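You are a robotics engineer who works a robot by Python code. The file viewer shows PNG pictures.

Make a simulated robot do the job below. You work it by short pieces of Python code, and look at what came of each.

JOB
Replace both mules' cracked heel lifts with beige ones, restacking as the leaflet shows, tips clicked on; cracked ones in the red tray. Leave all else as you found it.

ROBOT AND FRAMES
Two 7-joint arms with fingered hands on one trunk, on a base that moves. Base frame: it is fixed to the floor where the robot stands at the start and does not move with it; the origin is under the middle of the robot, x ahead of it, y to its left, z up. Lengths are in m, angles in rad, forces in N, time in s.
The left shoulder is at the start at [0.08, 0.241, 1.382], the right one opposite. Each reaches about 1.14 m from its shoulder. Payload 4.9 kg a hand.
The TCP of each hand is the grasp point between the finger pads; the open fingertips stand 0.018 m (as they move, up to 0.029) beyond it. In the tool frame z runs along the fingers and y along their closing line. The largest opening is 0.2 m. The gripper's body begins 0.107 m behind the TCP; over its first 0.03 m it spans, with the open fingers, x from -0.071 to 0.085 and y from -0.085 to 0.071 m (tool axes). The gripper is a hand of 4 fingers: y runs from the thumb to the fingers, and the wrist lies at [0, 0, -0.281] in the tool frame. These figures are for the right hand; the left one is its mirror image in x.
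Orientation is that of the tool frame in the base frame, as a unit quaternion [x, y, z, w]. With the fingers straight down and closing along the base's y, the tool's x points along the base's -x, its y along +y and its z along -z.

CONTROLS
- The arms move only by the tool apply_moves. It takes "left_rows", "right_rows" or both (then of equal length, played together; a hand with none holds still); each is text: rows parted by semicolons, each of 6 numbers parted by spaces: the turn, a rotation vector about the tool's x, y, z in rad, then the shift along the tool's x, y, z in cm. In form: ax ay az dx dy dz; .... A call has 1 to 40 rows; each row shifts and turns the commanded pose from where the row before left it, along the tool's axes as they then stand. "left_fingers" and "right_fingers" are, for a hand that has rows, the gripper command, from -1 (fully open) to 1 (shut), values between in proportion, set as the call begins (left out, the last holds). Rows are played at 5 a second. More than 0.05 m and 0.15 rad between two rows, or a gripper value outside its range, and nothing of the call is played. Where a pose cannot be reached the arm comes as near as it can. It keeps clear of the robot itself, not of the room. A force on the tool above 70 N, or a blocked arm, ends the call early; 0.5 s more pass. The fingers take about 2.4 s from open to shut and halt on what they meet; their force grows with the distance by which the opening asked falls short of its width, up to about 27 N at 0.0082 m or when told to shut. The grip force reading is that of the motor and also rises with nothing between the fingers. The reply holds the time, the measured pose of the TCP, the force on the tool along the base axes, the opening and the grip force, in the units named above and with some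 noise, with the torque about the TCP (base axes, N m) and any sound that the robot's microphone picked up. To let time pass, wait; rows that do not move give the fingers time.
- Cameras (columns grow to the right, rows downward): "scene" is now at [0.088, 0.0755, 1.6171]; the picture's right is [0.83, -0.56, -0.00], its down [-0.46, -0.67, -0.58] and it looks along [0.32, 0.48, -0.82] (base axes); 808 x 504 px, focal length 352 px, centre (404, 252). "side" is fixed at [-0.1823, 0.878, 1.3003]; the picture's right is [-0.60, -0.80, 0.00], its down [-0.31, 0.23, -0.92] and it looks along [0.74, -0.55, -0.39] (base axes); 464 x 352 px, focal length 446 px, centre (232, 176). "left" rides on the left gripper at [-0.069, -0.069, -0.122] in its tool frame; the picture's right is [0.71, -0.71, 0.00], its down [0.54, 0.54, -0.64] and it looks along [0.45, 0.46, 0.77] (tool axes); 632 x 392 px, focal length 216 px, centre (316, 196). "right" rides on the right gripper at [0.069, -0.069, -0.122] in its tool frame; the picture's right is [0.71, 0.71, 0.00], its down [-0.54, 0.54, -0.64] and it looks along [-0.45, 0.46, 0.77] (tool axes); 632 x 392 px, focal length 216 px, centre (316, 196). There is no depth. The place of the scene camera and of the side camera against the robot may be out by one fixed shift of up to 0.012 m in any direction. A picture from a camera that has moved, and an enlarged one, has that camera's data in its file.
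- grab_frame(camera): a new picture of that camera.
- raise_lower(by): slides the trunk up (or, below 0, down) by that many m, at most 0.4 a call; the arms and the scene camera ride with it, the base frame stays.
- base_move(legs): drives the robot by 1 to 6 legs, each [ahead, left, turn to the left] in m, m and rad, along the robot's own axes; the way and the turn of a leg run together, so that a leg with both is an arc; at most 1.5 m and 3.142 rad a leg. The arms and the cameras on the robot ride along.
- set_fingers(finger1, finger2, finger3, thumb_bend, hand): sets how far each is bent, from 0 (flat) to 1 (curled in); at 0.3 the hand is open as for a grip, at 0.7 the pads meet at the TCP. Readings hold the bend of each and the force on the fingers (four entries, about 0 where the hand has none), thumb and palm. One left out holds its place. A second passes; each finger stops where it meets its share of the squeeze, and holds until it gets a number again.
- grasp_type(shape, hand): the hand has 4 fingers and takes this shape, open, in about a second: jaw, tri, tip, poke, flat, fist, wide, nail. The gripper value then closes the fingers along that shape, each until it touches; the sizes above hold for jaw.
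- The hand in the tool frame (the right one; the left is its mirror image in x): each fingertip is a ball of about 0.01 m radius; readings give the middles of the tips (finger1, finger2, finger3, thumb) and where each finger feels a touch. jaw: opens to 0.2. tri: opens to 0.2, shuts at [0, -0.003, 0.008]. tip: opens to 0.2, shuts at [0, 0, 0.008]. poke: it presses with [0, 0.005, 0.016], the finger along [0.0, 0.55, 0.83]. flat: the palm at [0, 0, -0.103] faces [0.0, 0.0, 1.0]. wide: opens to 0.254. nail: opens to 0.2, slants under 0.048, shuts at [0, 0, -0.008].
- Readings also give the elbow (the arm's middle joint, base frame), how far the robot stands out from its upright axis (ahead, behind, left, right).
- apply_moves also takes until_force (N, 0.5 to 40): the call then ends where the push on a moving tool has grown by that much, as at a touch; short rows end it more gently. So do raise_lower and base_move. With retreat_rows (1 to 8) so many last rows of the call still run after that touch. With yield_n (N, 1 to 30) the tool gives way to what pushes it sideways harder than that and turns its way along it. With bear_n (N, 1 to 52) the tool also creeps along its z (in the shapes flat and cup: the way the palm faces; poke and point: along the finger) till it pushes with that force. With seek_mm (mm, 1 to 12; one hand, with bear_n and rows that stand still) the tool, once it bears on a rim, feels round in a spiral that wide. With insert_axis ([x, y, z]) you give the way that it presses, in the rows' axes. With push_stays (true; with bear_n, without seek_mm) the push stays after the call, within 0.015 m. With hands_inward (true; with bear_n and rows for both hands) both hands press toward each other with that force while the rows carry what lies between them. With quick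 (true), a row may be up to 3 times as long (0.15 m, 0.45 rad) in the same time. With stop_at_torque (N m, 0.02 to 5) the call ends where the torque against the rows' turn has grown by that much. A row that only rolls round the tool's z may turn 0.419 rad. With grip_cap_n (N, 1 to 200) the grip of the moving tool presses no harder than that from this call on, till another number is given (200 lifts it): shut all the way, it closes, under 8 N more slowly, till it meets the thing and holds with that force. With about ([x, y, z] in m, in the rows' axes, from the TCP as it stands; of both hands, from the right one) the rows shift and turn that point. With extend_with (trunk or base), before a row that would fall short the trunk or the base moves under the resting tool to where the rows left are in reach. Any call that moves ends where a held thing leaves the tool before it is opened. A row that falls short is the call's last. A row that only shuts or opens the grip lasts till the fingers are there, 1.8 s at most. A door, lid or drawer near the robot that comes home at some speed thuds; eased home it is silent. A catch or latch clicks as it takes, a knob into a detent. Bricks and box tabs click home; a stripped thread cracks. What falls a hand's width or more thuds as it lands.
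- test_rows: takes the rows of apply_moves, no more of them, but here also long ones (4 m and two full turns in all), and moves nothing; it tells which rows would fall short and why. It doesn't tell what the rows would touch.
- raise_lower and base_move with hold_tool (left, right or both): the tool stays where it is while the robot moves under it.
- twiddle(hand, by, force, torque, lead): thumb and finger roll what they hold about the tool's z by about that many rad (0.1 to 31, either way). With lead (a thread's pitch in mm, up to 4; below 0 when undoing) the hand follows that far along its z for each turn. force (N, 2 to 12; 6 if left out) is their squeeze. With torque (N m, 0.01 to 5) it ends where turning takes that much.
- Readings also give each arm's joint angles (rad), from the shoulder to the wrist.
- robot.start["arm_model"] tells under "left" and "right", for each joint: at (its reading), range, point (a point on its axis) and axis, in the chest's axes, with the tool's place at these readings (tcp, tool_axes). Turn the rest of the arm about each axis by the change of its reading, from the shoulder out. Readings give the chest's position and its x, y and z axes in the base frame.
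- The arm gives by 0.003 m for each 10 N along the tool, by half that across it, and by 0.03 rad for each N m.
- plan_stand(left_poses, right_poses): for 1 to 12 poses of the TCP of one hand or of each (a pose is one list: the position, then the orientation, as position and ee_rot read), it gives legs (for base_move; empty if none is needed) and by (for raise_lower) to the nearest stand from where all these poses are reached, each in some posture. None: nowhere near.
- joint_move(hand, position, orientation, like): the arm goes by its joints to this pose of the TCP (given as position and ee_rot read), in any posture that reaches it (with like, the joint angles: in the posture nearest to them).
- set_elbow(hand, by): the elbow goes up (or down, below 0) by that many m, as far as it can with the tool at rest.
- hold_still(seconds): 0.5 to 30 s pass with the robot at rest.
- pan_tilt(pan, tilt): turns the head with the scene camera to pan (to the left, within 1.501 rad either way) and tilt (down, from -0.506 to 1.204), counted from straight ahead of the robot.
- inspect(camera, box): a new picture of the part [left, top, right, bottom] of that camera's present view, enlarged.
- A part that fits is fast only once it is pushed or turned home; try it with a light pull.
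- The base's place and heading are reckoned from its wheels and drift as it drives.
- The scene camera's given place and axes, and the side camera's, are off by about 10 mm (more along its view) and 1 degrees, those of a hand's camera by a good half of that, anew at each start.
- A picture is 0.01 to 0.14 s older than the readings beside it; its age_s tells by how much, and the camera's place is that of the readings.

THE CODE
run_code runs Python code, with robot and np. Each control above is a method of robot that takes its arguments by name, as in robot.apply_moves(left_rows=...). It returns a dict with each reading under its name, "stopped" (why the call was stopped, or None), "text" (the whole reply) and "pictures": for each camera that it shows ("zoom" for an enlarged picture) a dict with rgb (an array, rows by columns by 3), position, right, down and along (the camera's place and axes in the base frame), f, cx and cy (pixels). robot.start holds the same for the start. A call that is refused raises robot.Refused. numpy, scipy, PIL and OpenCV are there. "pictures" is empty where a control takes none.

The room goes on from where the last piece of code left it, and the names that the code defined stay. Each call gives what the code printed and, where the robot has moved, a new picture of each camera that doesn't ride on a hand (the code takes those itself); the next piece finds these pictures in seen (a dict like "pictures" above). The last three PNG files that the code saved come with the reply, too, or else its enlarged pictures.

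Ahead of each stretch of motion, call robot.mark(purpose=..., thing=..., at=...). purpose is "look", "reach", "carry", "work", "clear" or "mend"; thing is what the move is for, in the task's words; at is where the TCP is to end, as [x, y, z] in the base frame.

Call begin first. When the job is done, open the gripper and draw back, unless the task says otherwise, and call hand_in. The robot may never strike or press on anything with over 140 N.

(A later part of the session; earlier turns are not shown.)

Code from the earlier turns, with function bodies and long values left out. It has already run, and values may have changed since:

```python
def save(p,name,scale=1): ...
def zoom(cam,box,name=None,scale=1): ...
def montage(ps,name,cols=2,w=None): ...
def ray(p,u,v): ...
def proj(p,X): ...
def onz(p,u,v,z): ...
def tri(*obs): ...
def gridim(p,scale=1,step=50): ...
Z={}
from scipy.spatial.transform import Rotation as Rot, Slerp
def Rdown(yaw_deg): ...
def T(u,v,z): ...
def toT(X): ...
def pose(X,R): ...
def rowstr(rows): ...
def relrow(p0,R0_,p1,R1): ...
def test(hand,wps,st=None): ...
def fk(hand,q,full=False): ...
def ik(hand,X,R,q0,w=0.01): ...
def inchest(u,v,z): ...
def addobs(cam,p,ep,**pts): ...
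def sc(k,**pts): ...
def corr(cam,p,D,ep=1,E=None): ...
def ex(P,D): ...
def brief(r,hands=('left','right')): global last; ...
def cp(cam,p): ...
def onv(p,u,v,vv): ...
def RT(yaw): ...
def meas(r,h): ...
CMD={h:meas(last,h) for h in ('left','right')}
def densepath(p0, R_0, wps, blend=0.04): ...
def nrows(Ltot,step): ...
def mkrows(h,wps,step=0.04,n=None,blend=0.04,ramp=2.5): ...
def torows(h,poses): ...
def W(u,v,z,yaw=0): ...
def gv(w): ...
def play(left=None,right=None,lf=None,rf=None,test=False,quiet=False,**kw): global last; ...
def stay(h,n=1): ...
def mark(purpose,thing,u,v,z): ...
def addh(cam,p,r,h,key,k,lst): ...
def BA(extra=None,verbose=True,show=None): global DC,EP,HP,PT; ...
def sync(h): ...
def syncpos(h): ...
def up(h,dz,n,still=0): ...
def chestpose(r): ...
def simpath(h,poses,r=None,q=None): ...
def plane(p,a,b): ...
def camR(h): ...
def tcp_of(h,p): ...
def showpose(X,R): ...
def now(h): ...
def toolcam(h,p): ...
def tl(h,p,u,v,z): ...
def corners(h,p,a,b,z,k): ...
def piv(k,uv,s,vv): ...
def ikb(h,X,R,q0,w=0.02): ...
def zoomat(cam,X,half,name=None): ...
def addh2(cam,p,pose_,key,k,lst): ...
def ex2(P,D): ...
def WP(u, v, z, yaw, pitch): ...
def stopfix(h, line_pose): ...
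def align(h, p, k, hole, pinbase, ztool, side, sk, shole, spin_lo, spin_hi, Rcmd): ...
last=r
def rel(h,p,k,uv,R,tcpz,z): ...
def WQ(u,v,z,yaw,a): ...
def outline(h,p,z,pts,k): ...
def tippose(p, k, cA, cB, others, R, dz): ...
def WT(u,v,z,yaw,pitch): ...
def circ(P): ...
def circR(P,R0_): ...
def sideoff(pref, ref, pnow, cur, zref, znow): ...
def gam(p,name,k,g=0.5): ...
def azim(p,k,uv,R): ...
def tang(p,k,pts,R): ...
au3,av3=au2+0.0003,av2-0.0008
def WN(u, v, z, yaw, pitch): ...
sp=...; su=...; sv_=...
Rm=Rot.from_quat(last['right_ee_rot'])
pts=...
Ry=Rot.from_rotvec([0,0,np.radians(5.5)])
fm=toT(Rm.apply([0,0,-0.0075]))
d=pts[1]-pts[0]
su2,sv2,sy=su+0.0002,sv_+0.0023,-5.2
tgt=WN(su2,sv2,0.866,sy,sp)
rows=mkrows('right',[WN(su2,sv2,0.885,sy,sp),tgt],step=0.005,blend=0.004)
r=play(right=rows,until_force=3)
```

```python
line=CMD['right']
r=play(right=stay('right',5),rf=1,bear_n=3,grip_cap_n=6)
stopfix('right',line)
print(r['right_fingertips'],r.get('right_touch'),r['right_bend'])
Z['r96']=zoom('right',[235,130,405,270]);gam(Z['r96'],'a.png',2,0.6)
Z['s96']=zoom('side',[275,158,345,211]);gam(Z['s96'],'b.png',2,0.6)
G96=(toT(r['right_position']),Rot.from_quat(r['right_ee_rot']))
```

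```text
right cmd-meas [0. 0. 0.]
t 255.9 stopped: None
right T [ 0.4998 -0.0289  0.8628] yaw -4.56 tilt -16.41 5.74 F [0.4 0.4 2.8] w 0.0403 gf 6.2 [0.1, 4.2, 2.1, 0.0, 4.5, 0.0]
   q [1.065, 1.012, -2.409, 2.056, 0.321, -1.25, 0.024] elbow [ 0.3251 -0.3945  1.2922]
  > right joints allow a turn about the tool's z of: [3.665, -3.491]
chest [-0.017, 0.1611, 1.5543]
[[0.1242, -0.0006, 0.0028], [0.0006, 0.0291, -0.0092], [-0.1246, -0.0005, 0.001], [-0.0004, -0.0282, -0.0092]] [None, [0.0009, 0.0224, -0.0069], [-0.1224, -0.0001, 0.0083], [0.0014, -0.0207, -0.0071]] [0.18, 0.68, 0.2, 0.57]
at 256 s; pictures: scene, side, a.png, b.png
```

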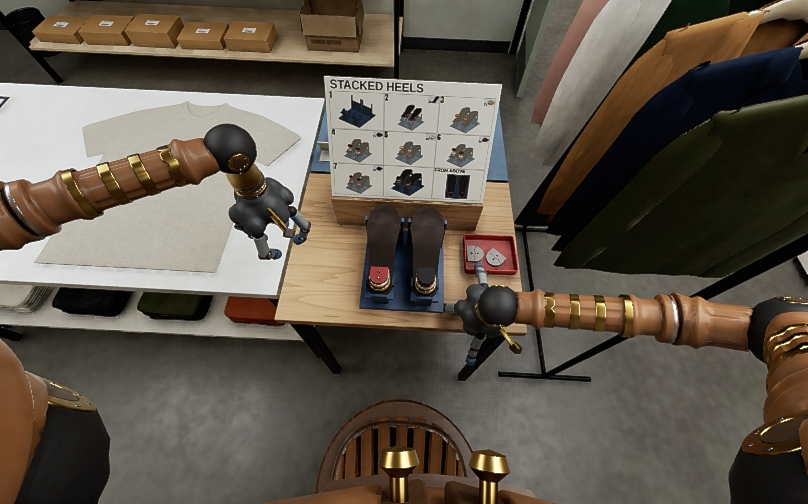

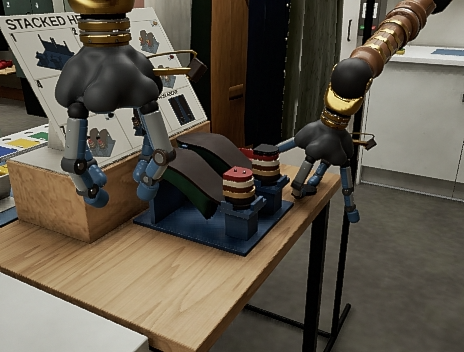

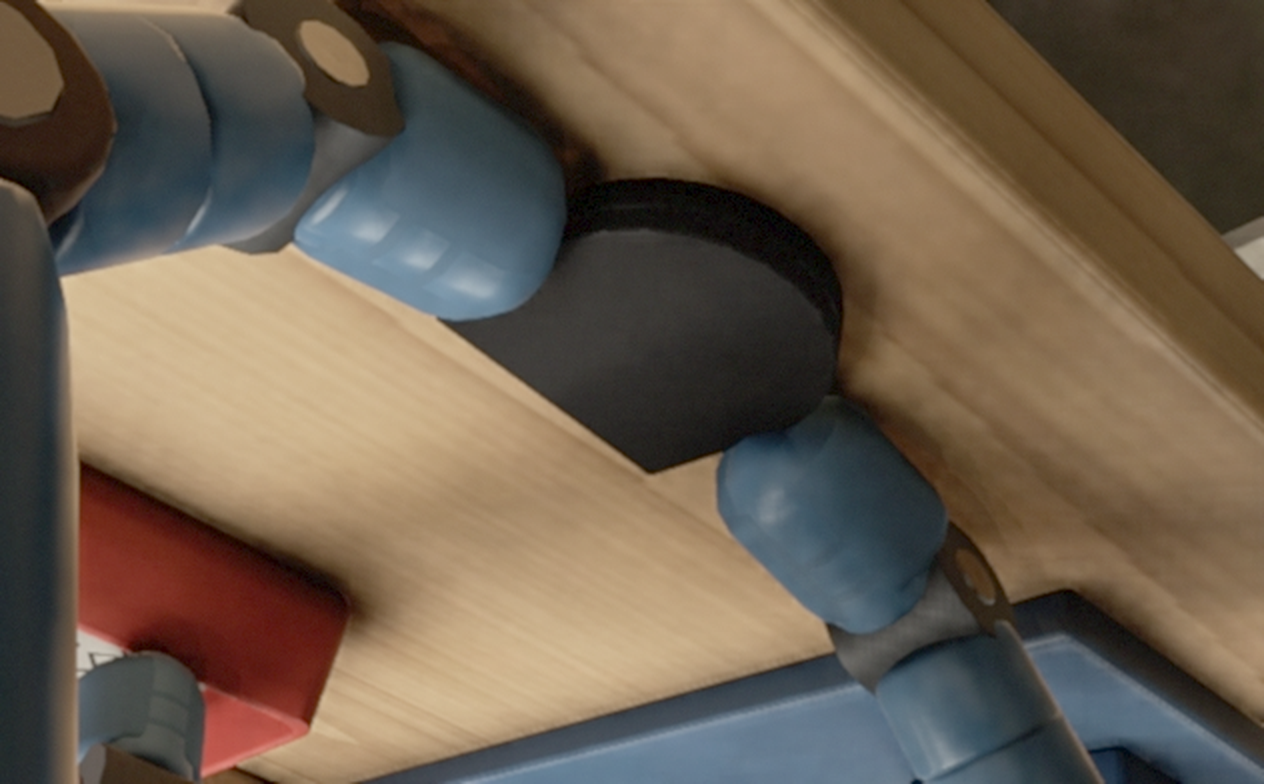

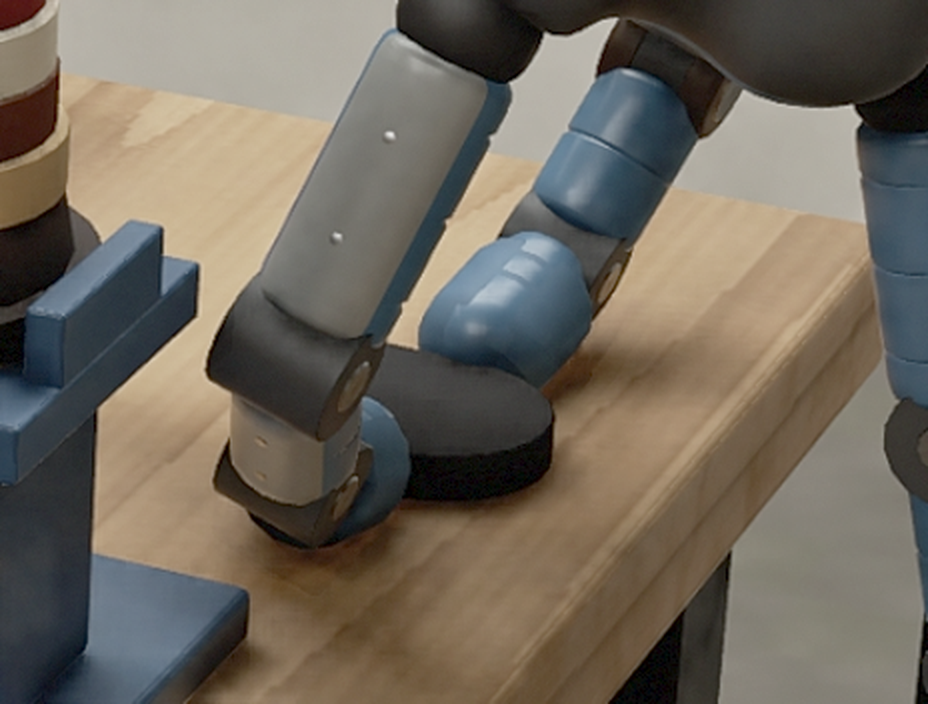

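```python
mark('carry',"left mule's tip",0.543,0.229,0.998)
r=play(right=up('right',0.03,5))
print(r['right_fingertips'],r.get('right_touch'),r['right_bend'],r['right_shape'])
Z['r97']=zoom('right',[235,130,405,270]);gam(Z['r97'],'a.png',2,0.6)
Z['s97']=zoom('side',[275,148,345,201]);gam(Z['s97'],'b.png',2,0.6)
```

```text
right cmd-meas [-0.9593 -0.8189  2.6   ]
t 257.1 stopped: None
right T [ 0.501  -0.0288  0.8902] yaw -4.45 tilt -16.29 5.73 F [-0.2 -0.   0.8] w 0.0403 gf 6.2 [0.0, 3.8, 0.0, 0.1, 4.0, 0.1]
   q [1.07, 1.042, -2.382, 2.124, 0.351, -1.295, 0.024] elbow [ 0.3282 -0.4036  1.3049]
  > right joints allow a turn about the tool's z of: [3.665, -3.491]
chest [-0.0168, 0.1612, 1.5543]
[[0.1242, -0.0006, 0.0028], [0.0006, 0.0291, -0.0092], [-0.1153, -0.0004, 0.0065], [0.0002, -0.028, -0.009]] [None, [0.0013, 0.0222, -0.0072], None, [0.0006, -0.0212, -0.0069]] [0.18, 0.68, 0.26, 0.57] nail
at 257 s; pictures: scene, side, a.png, b.png
```

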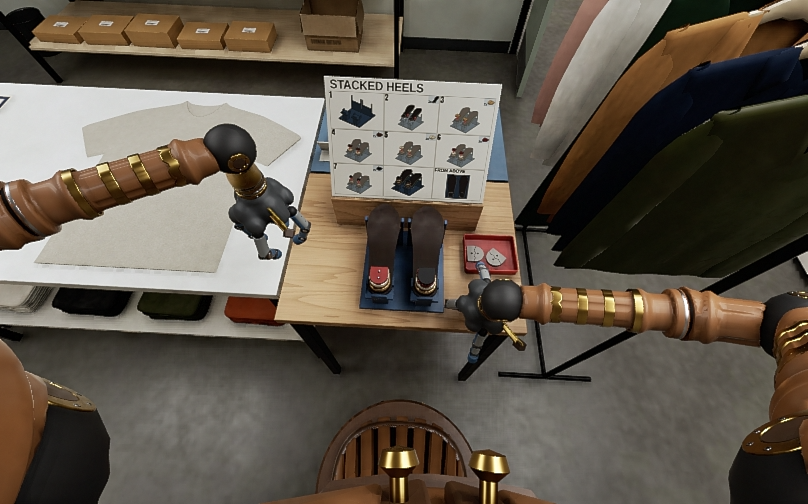

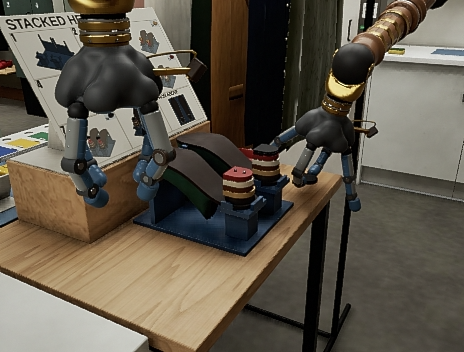

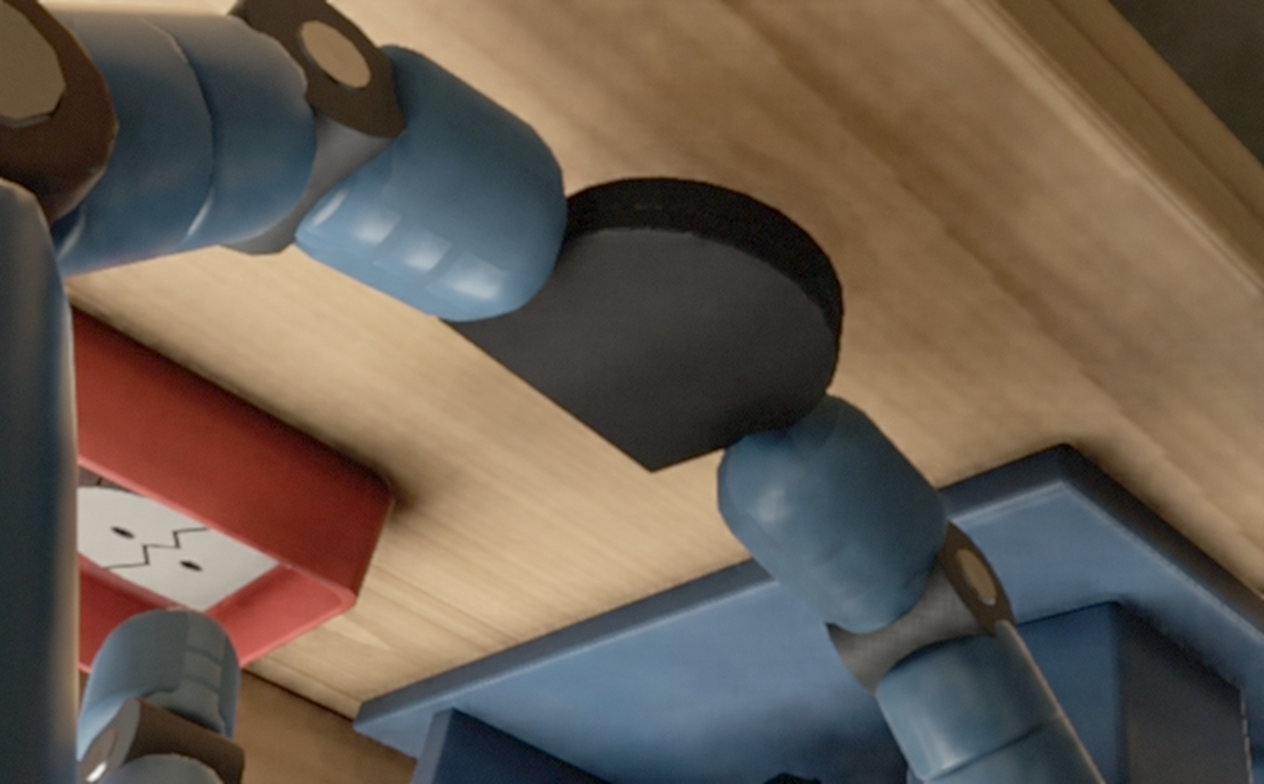

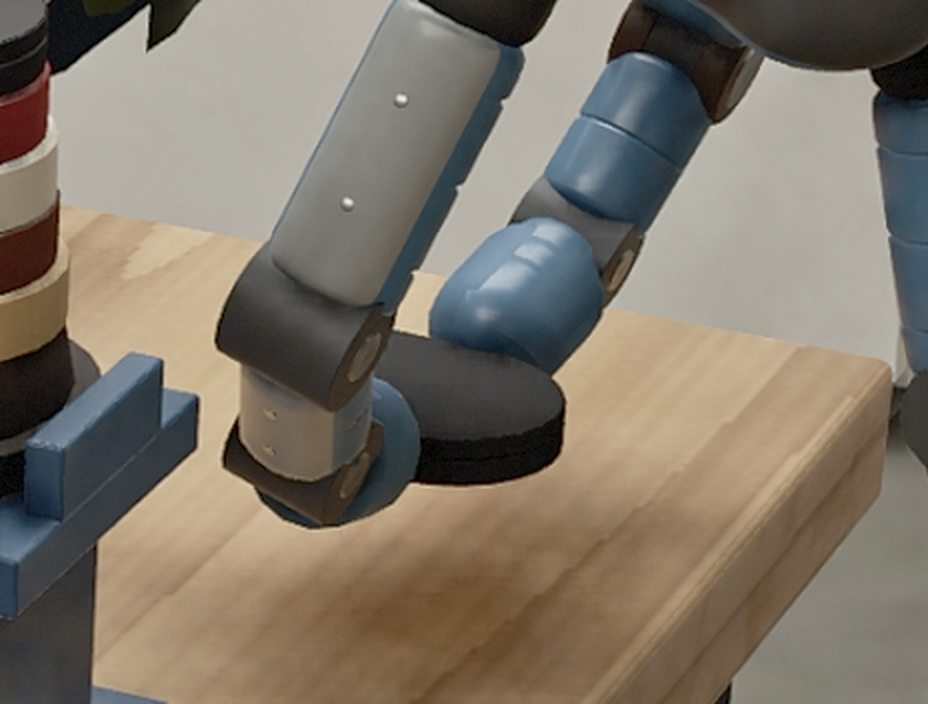

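```python
Rg=G96[1]
pts=np.array([rel('right',Z['r97'],2,uv,Rg,0,0.006) for uv in [(442,320),(653,471),(660,228),(760,258),(825,320),(836,375)]]);d=pts[1]-pts[0]
cw=np.degrees(np.arctan2(d[0],d[1]));print((pts*1000).round(1),'cw',cw,np.linalg.norm(d))
dirn=d/np.linalg.norm(d);mid=pts[1]-dirn*0.02015
Rfix=Rot.from_rotvec([0,0,np.radians(cw-0.2)]);midp=Rfix.apply(mid);print('flat mid after turning',midp*1000)
Rplace=Rfix*CMD['right'][1]*Rot.from_rotvec([0,np.radians(-0.3),0])
eu,ev=0.5591-midp[0]+0.0,0.2282-midp[1]-0.0008
print(eu,ev)
mark('carry',"left mule's tip",eu,ev,0.998)
pc=toT(CMD['right'][0])
rows=mkrows('right',[(T(0.503,-0.032,0.99),CMD['right'][1]),(T(0.525,0.03,1.04),Rplace),(T(eu,ev,1.04),Rplace),(T(eu,ev,1.0085),Rplace)],step=0.03,blend=0.03)
print(len(rows),play(right=rows,test=True))
r=play(right=rows)
print(r['right_fingertips'],r.get('right_touch'))
Z['r98']=zoom('right',[255,125,385,235]);Z['s98']=zoom('side',[205,140,283,199])
gam(Z['r98'],'a.png',2.5);gam(Z['s98'],'b.png',3)
```

```text
[[ 13.2 -20.1   6. ]
 [ 16.6  18.8   6. ]
 [-22.2 -12.5   6. ]
 [-27.5  -2.1   6. ]
 [-25.9   9.9   6. ]
 [-19.8  18.1   6. ]] cw 5.010908434518867 0.03912673963322563
flat mid after turning [14.8985  0.0211  6.    ]
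0.5442015224879517 0.22737887144117414
16 every row is in reach
right fingertips at the last pose, as now bent (base frame): [[0.292, 0.385, 0.966], [0.386, 0.459, 1.015], [0.502, 0.48, 1.036], [0.409, 0.407, 1.015]]
right cmd-meas [ 0.8523 -0.1904  2.2   ]
t 260.6 stopped: None
right T [0.5433 0.2276 1.0063] yaw 0.55 tilt -15.77 7.09 F [ 0.3 -0.3 -0.4] w 0.0403 gf 5.9 [0.0, 3.6, 0.0, 0.0, 3.6, 0.0]
   q [0.391, 0.939, -1.845, 2.002, 0.586, -1.655, 0.098] elbow [ 0.4695 -0.1849  1.2815]
  > right joints allow a turn about the tool's z of: [3.665, -3.84]
chest [-0.0167, 0.1625, 1.5549]
[[0.1242, 0.0, 0.0025], [0.0006, 0.0291, -0.0092], [-0.1153, -0.0004, 0.0065], [0.0002, -0.028, -0.009]] [None, [0.0008, 0.0224, -0.0056], None, [0.0015, -0.0216, -0.0051]]
at 261 s; pictures: scene, side, a.png, b.png
```

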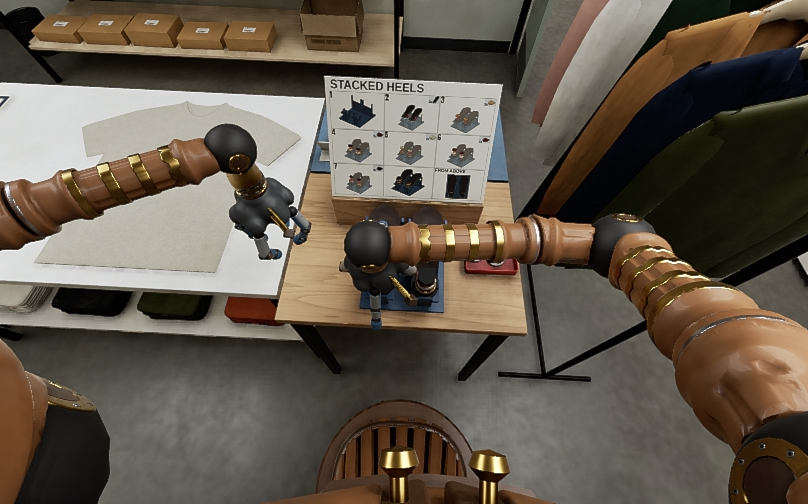

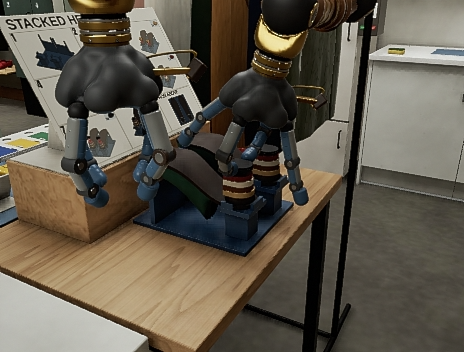

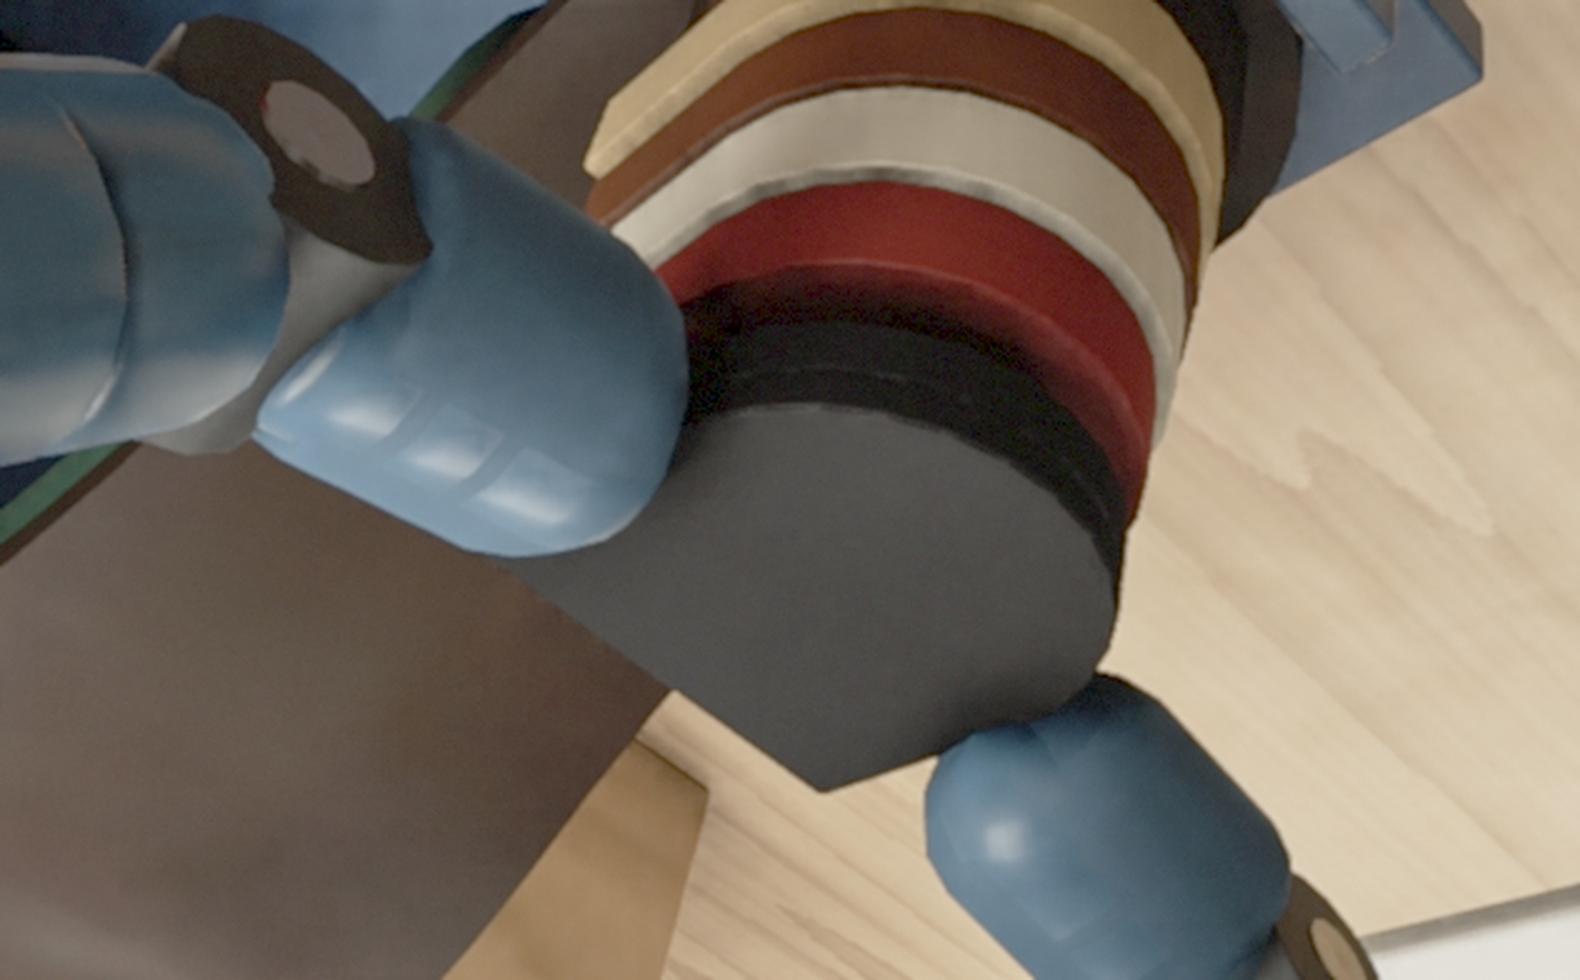

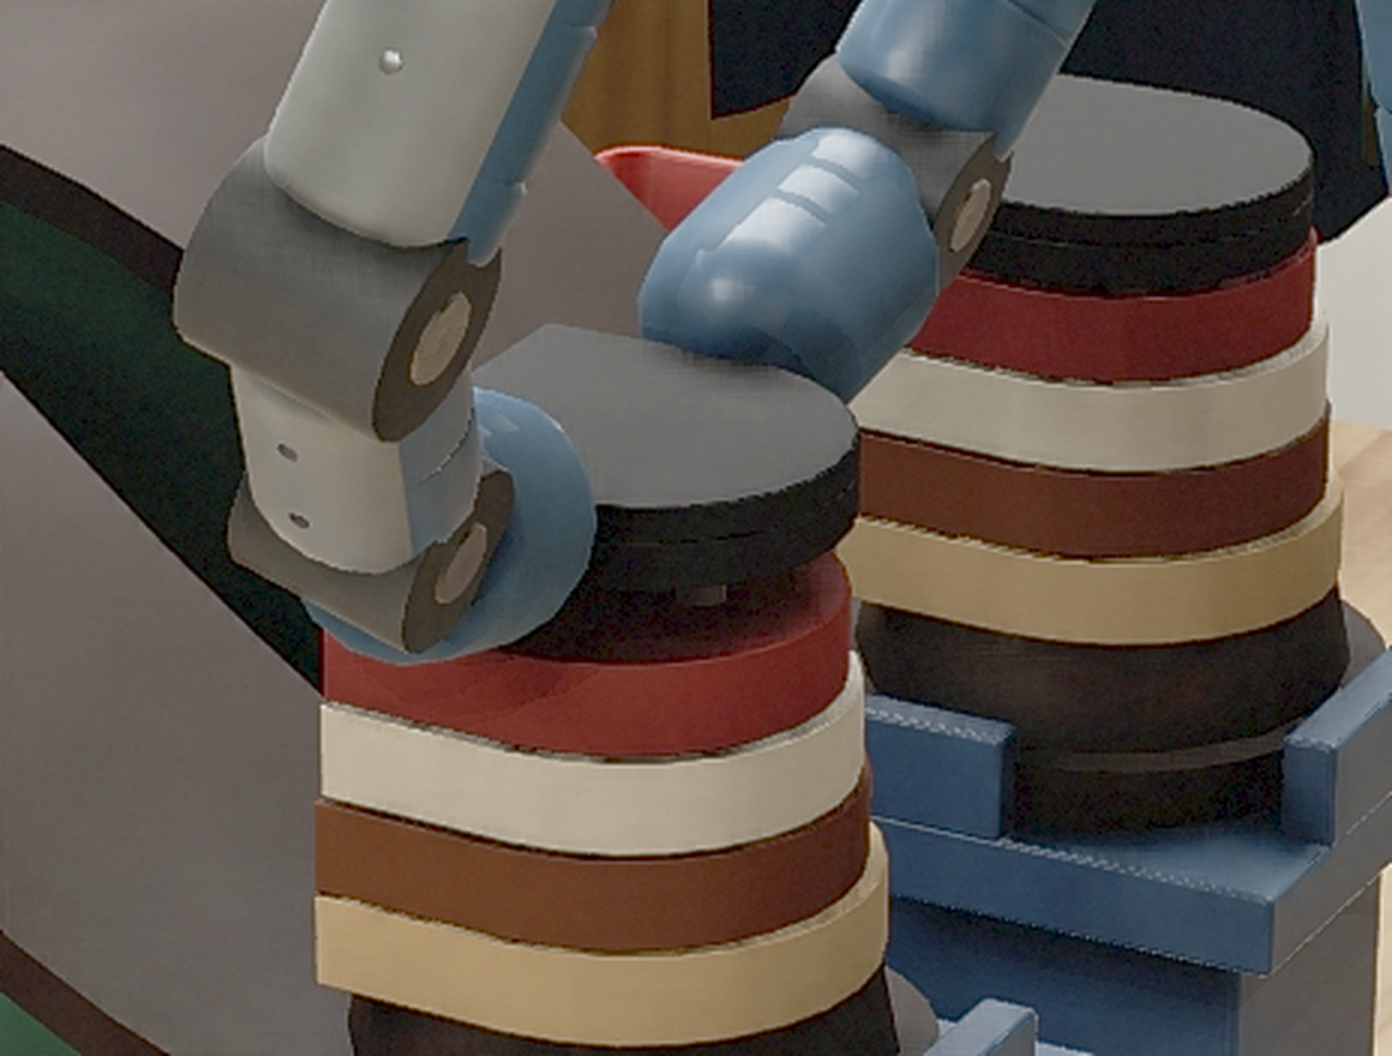

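```python
n1,e1=sideoff(Z['s5'],(315/2,545/2),Z['s98'],(860/3,437/3),1.0035,0);sideoff(Z['s8'],(562/2,447/2),Z['s98'],(860/3,437/3),1.0035,0)
n2,e2=sideoff(Z['s5'],(117/2,480/2),Z['s98'],(549/3,324/3),1.0035,0)
Rm=Rot.from_quat(last['right_ee_rot'])
f=lambda pts:[round(float(azim(Z['r98'],2.5,uv,Rm)),2) for uv in pts]
print('tip',f([(1126,535),(1121,590),(1113,640)]),'red',f([(1154,390),(1150,445),(1138,500)]),'cream',f([(1182,300),(1178,370)]),'beige',f([(1222,150),(1220,230)]))
Rp=Rot.from_rotvec([0,0,0])
g=lambda k,pts,R:[round(float(azim(Z[k],2.5,uv,R)),2) for uv in pts]
R91=WP(0,0,0,0.1,-6.2)[1]
print('seated right: tip',g('r91',[(1095,520),(1100,570)],R91),'red',g('r91',[(1100,440),(1104,490)],R91),'cream',g('r91',[(1118,360),(1118,420)],R91),'beige',g('r91',[(1124,190),(1130,270)],R91))
print('cam',toT(Rm.apply(toolcam('right',Z['r98'])['position'])))
red=[(700,295),(770,272),(850,263),(940,275),(1030,315),(1100,380),(1145,455)]
tp=[(700,420),(760,407),(830,405),(920,420),(1010,458),(1080,520),(1114,590),(1108,655)]
P=[rel('right',Z['r98'],2.5,uv,Rm,0,0.9942-1.0063)*1000 for uv in red];print('red',circR(P,22.0),circ(P))
P=[rel('right',Z['r98'],2.5,uv,Rm,0,0.006)*1000 for uv in tp];print('tip',circR(P,20.8),circ(P))
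tippose(Z['r98'],2.5,(500,568),(823,792),[],Rm,0.006)
```

```text
n(u,v) [-0.901 -0.434] offset along n mm 1.89 height over seat 5.5
n(u,v) [-0.901 -0.434] offset along n mm 1.60 height over seat 5.9
n(u,v) [-0.882 -0.471] offset along n mm 1.54 height over seat 7.0
tip [47.09, 47.17, 47.11] red [47.47, 47.58, 47.38] cream [48.18, 48.35] beige [49.19, 49.46]
seated right: tip [55.07, 55.12] red [55.57, 55.57] cream [56.73, 56.47] beige [57.91, 57.76]
cam [-0.1019 -0.0706  0.0991]
red [-3.9031  3.4792] (array([-3.2413,  3.836 ]), np.float64(22.626266113985913))
tip [-7.338   1.0056] (array([-7.9308,  0.8608]), np.float64(20.316307598149354))
[[ 15.5 -17.2   6. ]
 [ 14.7  19.9   6. ]]
len 37.14 edge ang (cw +) -1.18 mid [15.08  1.38  6.  ]
at 261 s; pictures: none, as the robot has not moved
```

```python
Rp2=Rplace*Rot.from_rotvec([0,np.radians(0.8),0])
eu2,ev2=eu+0.0014,ev+0.0010
mark('work',"left mule's tip",eu2,ev2,0.997)
P2=lambda z:(T(eu2,ev2,z),Rp2)
rows=[P2(z) for z in (1.0085,1.008,1.0068,1.0055,1.0042,1.003,1.0018,1.0006,0.9994,0.9982,0.997,0.996)]
r=play(right=rows,until_force=5)
if r['stopped']: stopfix('right',P2(1))
print(r['right_fingertips'],r.get('right_touch'))
Z['r99']=zoom('right',[255,125,385,235]);Z['s99']=zoom('side',[205,140,283,199])
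gam(Z['r99'],'a.png',2.5);gam(Z['s99'],'b.png',3)
```

```text
right cmd-meas [0. 0. 0.]
t 263.0 stopped: stopped in row 9 (right hand): the force on the tool changed by as much as was asked; the commanded pose now lies on the row's line, as far along as the tool got
right T [0.546  0.2295 1.0013] yaw 0.35 tilt -15.35 6.85 F [ 0.7 -0.3  2.5] w 0.0404 gf 5.9 [0.1, 5.6, 0.0, 0.0, 5.5, 0.0]
   q [0.387, 0.942, -1.845, 1.986, 0.599, -1.641, 0.094] elbow [ 0.471  -0.1858  1.2857]
  > right joints allow a turn about the tool's z of: [3.665, -3.84]
  > stopped in row 9 (right hand): the force on the tool changed by as much as was asked; the commanded pose now lies on the row's line, as far along as the tool got
chest [-0.0156, 0.1625, 1.554]
[[0.1242, 0.0, 0.0025], [0.0006, 0.0291, -0.0092], [-0.1153, -0.0004, 0.0065], [-0.0003, -0.029, -0.0077]] [None, [0.0005, 0.0214, -0.0079], None, [0.0018, -0.0217, -0.0062]]
at 263 s; pictures: scene, side, a.png, b.png
```

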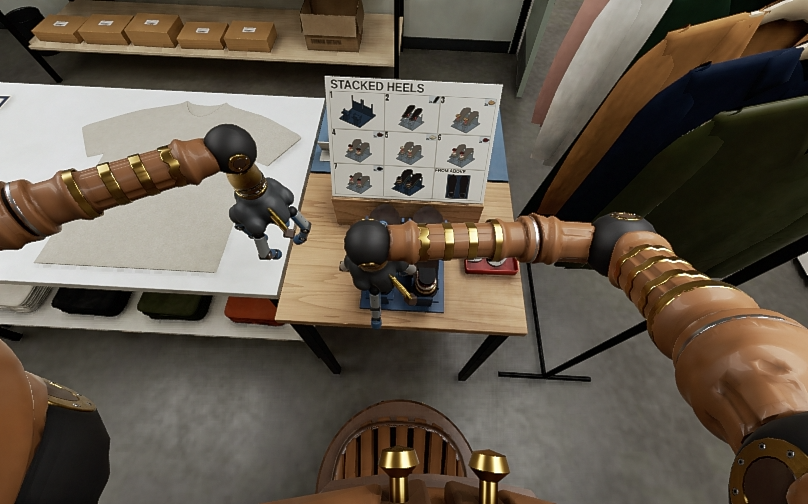

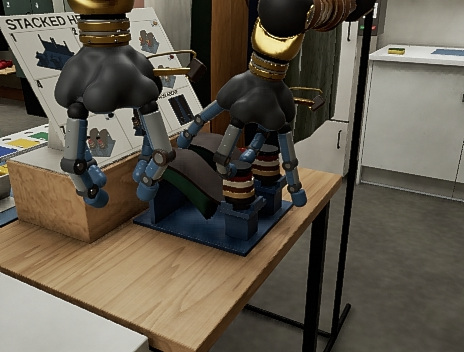

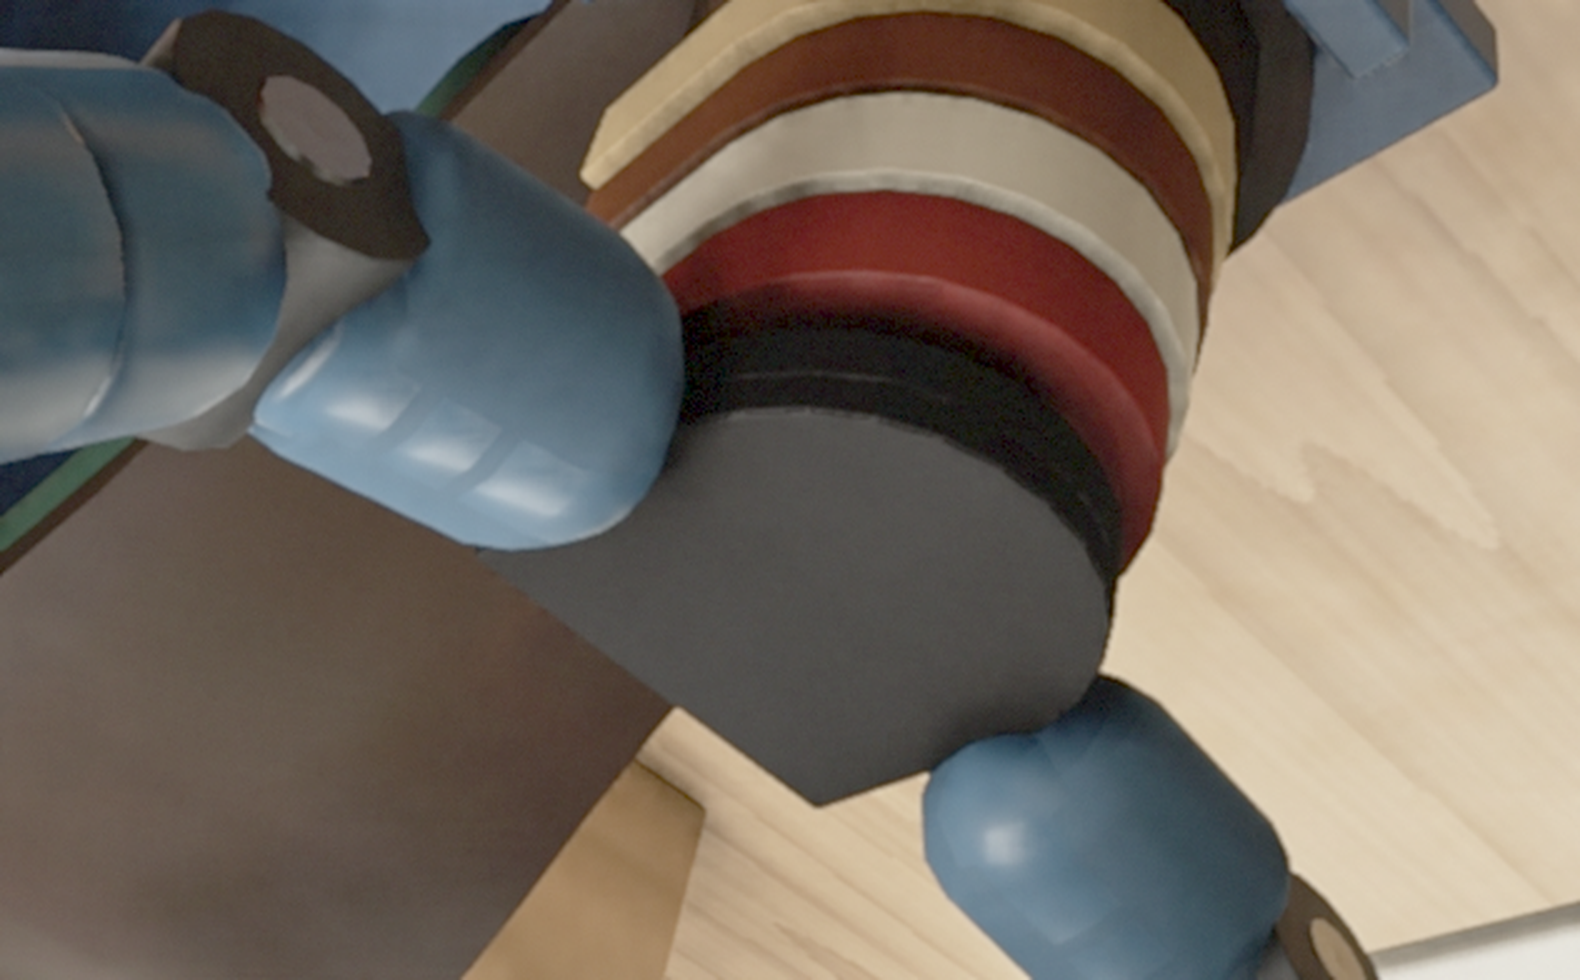

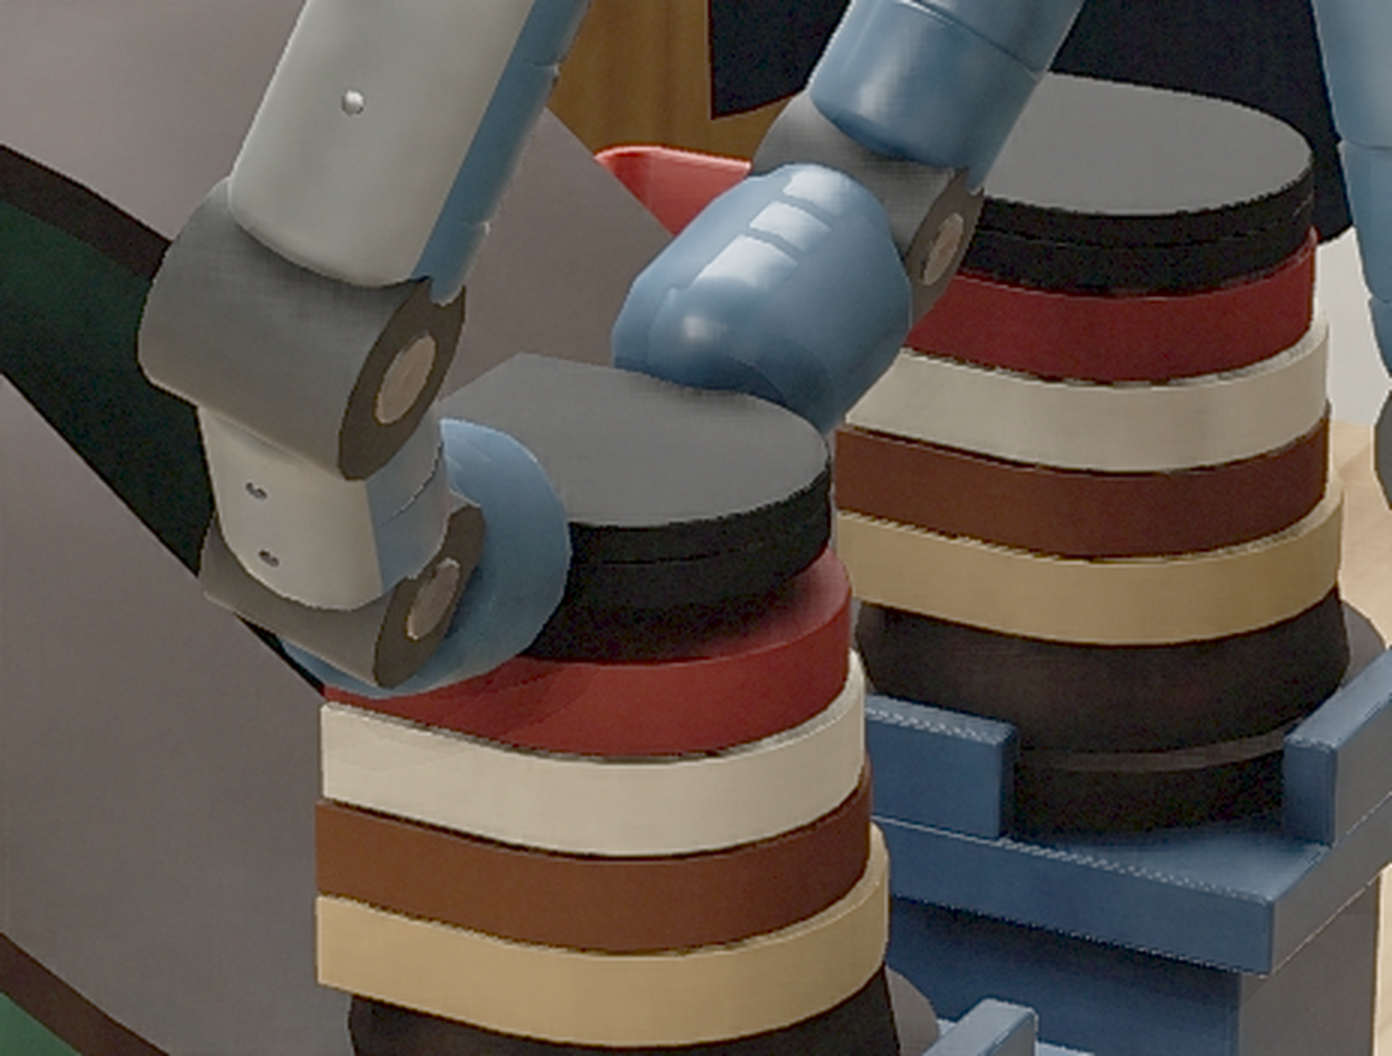

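```python
n1,e1=sideoff(Z['s5'],(315/2,545/2),Z['s99'],(830/3,455/3),1.0035,0);sideoff(Z['s8'],(562/2,447/2),Z['s99'],(830/3,455/3),1.0035,0)
n2,e2=sideoff(Z['s5'],(117/2,480/2),Z['s99'],(520/3,353/3),1.0035,0)
Rm=Rot.from_quat(last['right_ee_rot'])
f=lambda pts:[round(float(azim(Z['r99'],2.5,uv,Rm)),2) for uv in pts]
print('tip',f([(1121,545),(1114,600),(1107,650)]),'red',f([(1168,410),(1162,470),(1150,520)]),'cream',f([(1196,310),(1190,385)]),'beige',f([(1235,160),(1232,240)]))
```

```text
n(u,v) [-0.899 -0.437] offset along n mm -1.07 height over seat 3.5
n(u,v) [-0.899 -0.437] offset along n mm -1.35 height over seat 4.0
n(u,v) [-0.88  -0.475] offset along n mm -1.45 height over seat 3.8
tip [47.13, 47.11, 47.08] red [48.36, 48.37, 48.12] cream [49.08, 49.14] beige [50.16, 50.33]
at 263 s; pictures: none, as the robot has not moved
```

```python
z0=toT(CMD['right'][0])[2]
eu3,ev3=eu2-0.0017,ev2+0.0004
rows=[(T(eu2+(eu3-eu2)*s,ev2+(ev3-ev2)*s,z0+0.0004),Rp2) for s in (0.35,0.7,1.0,1.0)]
P3=lambda z:(T(eu3,ev3,z),Rp2)
rows+=[P3(z) for z in (1.0005,0.9994,0.9982,0.997,0.996,0.995)]
r=play(right=rows,until_force=4.5)
if r['stopped']: stopfix('right',P3(1))
print(r['right_fingertips'],r.get('right_touch'))
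Z['r100']=zoom('right',[255,125,385,235]);Z['s100']=zoom('side',[205,140,283,199])
gam(Z['r100'],'a.png',2.5);gam(Z['s100'],'b.png',3)
```

```text
right cmd-meas [0. 0. 0.]
t 265.6 stopped: stopped in row 10 (right hand): the force on the tool changed by as much as was asked; the commanded pose now lies on the row's line, as far along as the tool got
right T [0.544  0.2277 0.9978] yaw 0.61 tilt -15.34 6.89 F [ 0.  -1.1  1.8] w 0.04 gf 5.9 [0.0, 5.2, 0.0, 0.0, 6.0, 0.0]
   q [0.387, 0.937, -1.85, 1.983, 0.593, -1.635, 0.094] elbow [ 0.4713 -0.1869  1.2773]
  > right joints allow a turn about the tool's z of: [3.665, -3.84]
  > heard: snap
  > stopped in row 10 (right hand): the force on the tool changed by as much as was asked; the commanded pose now lies on the row's line, as far along as the tool got
chest [-0.0156, 0.1623, 1.5539]
[[0.1267, -0.0005, 0.0017], [0.0006, 0.0291, -0.0092], [-0.1153, -0.0004, 0.0065], [0.0003, -0.0275, -0.0085]] [None, [0.0008, 0.0221, -0.0076], None, [0.0007, -0.021, -0.0076]]
at 266 s; pictures: scene, side, a.png, b.png
```

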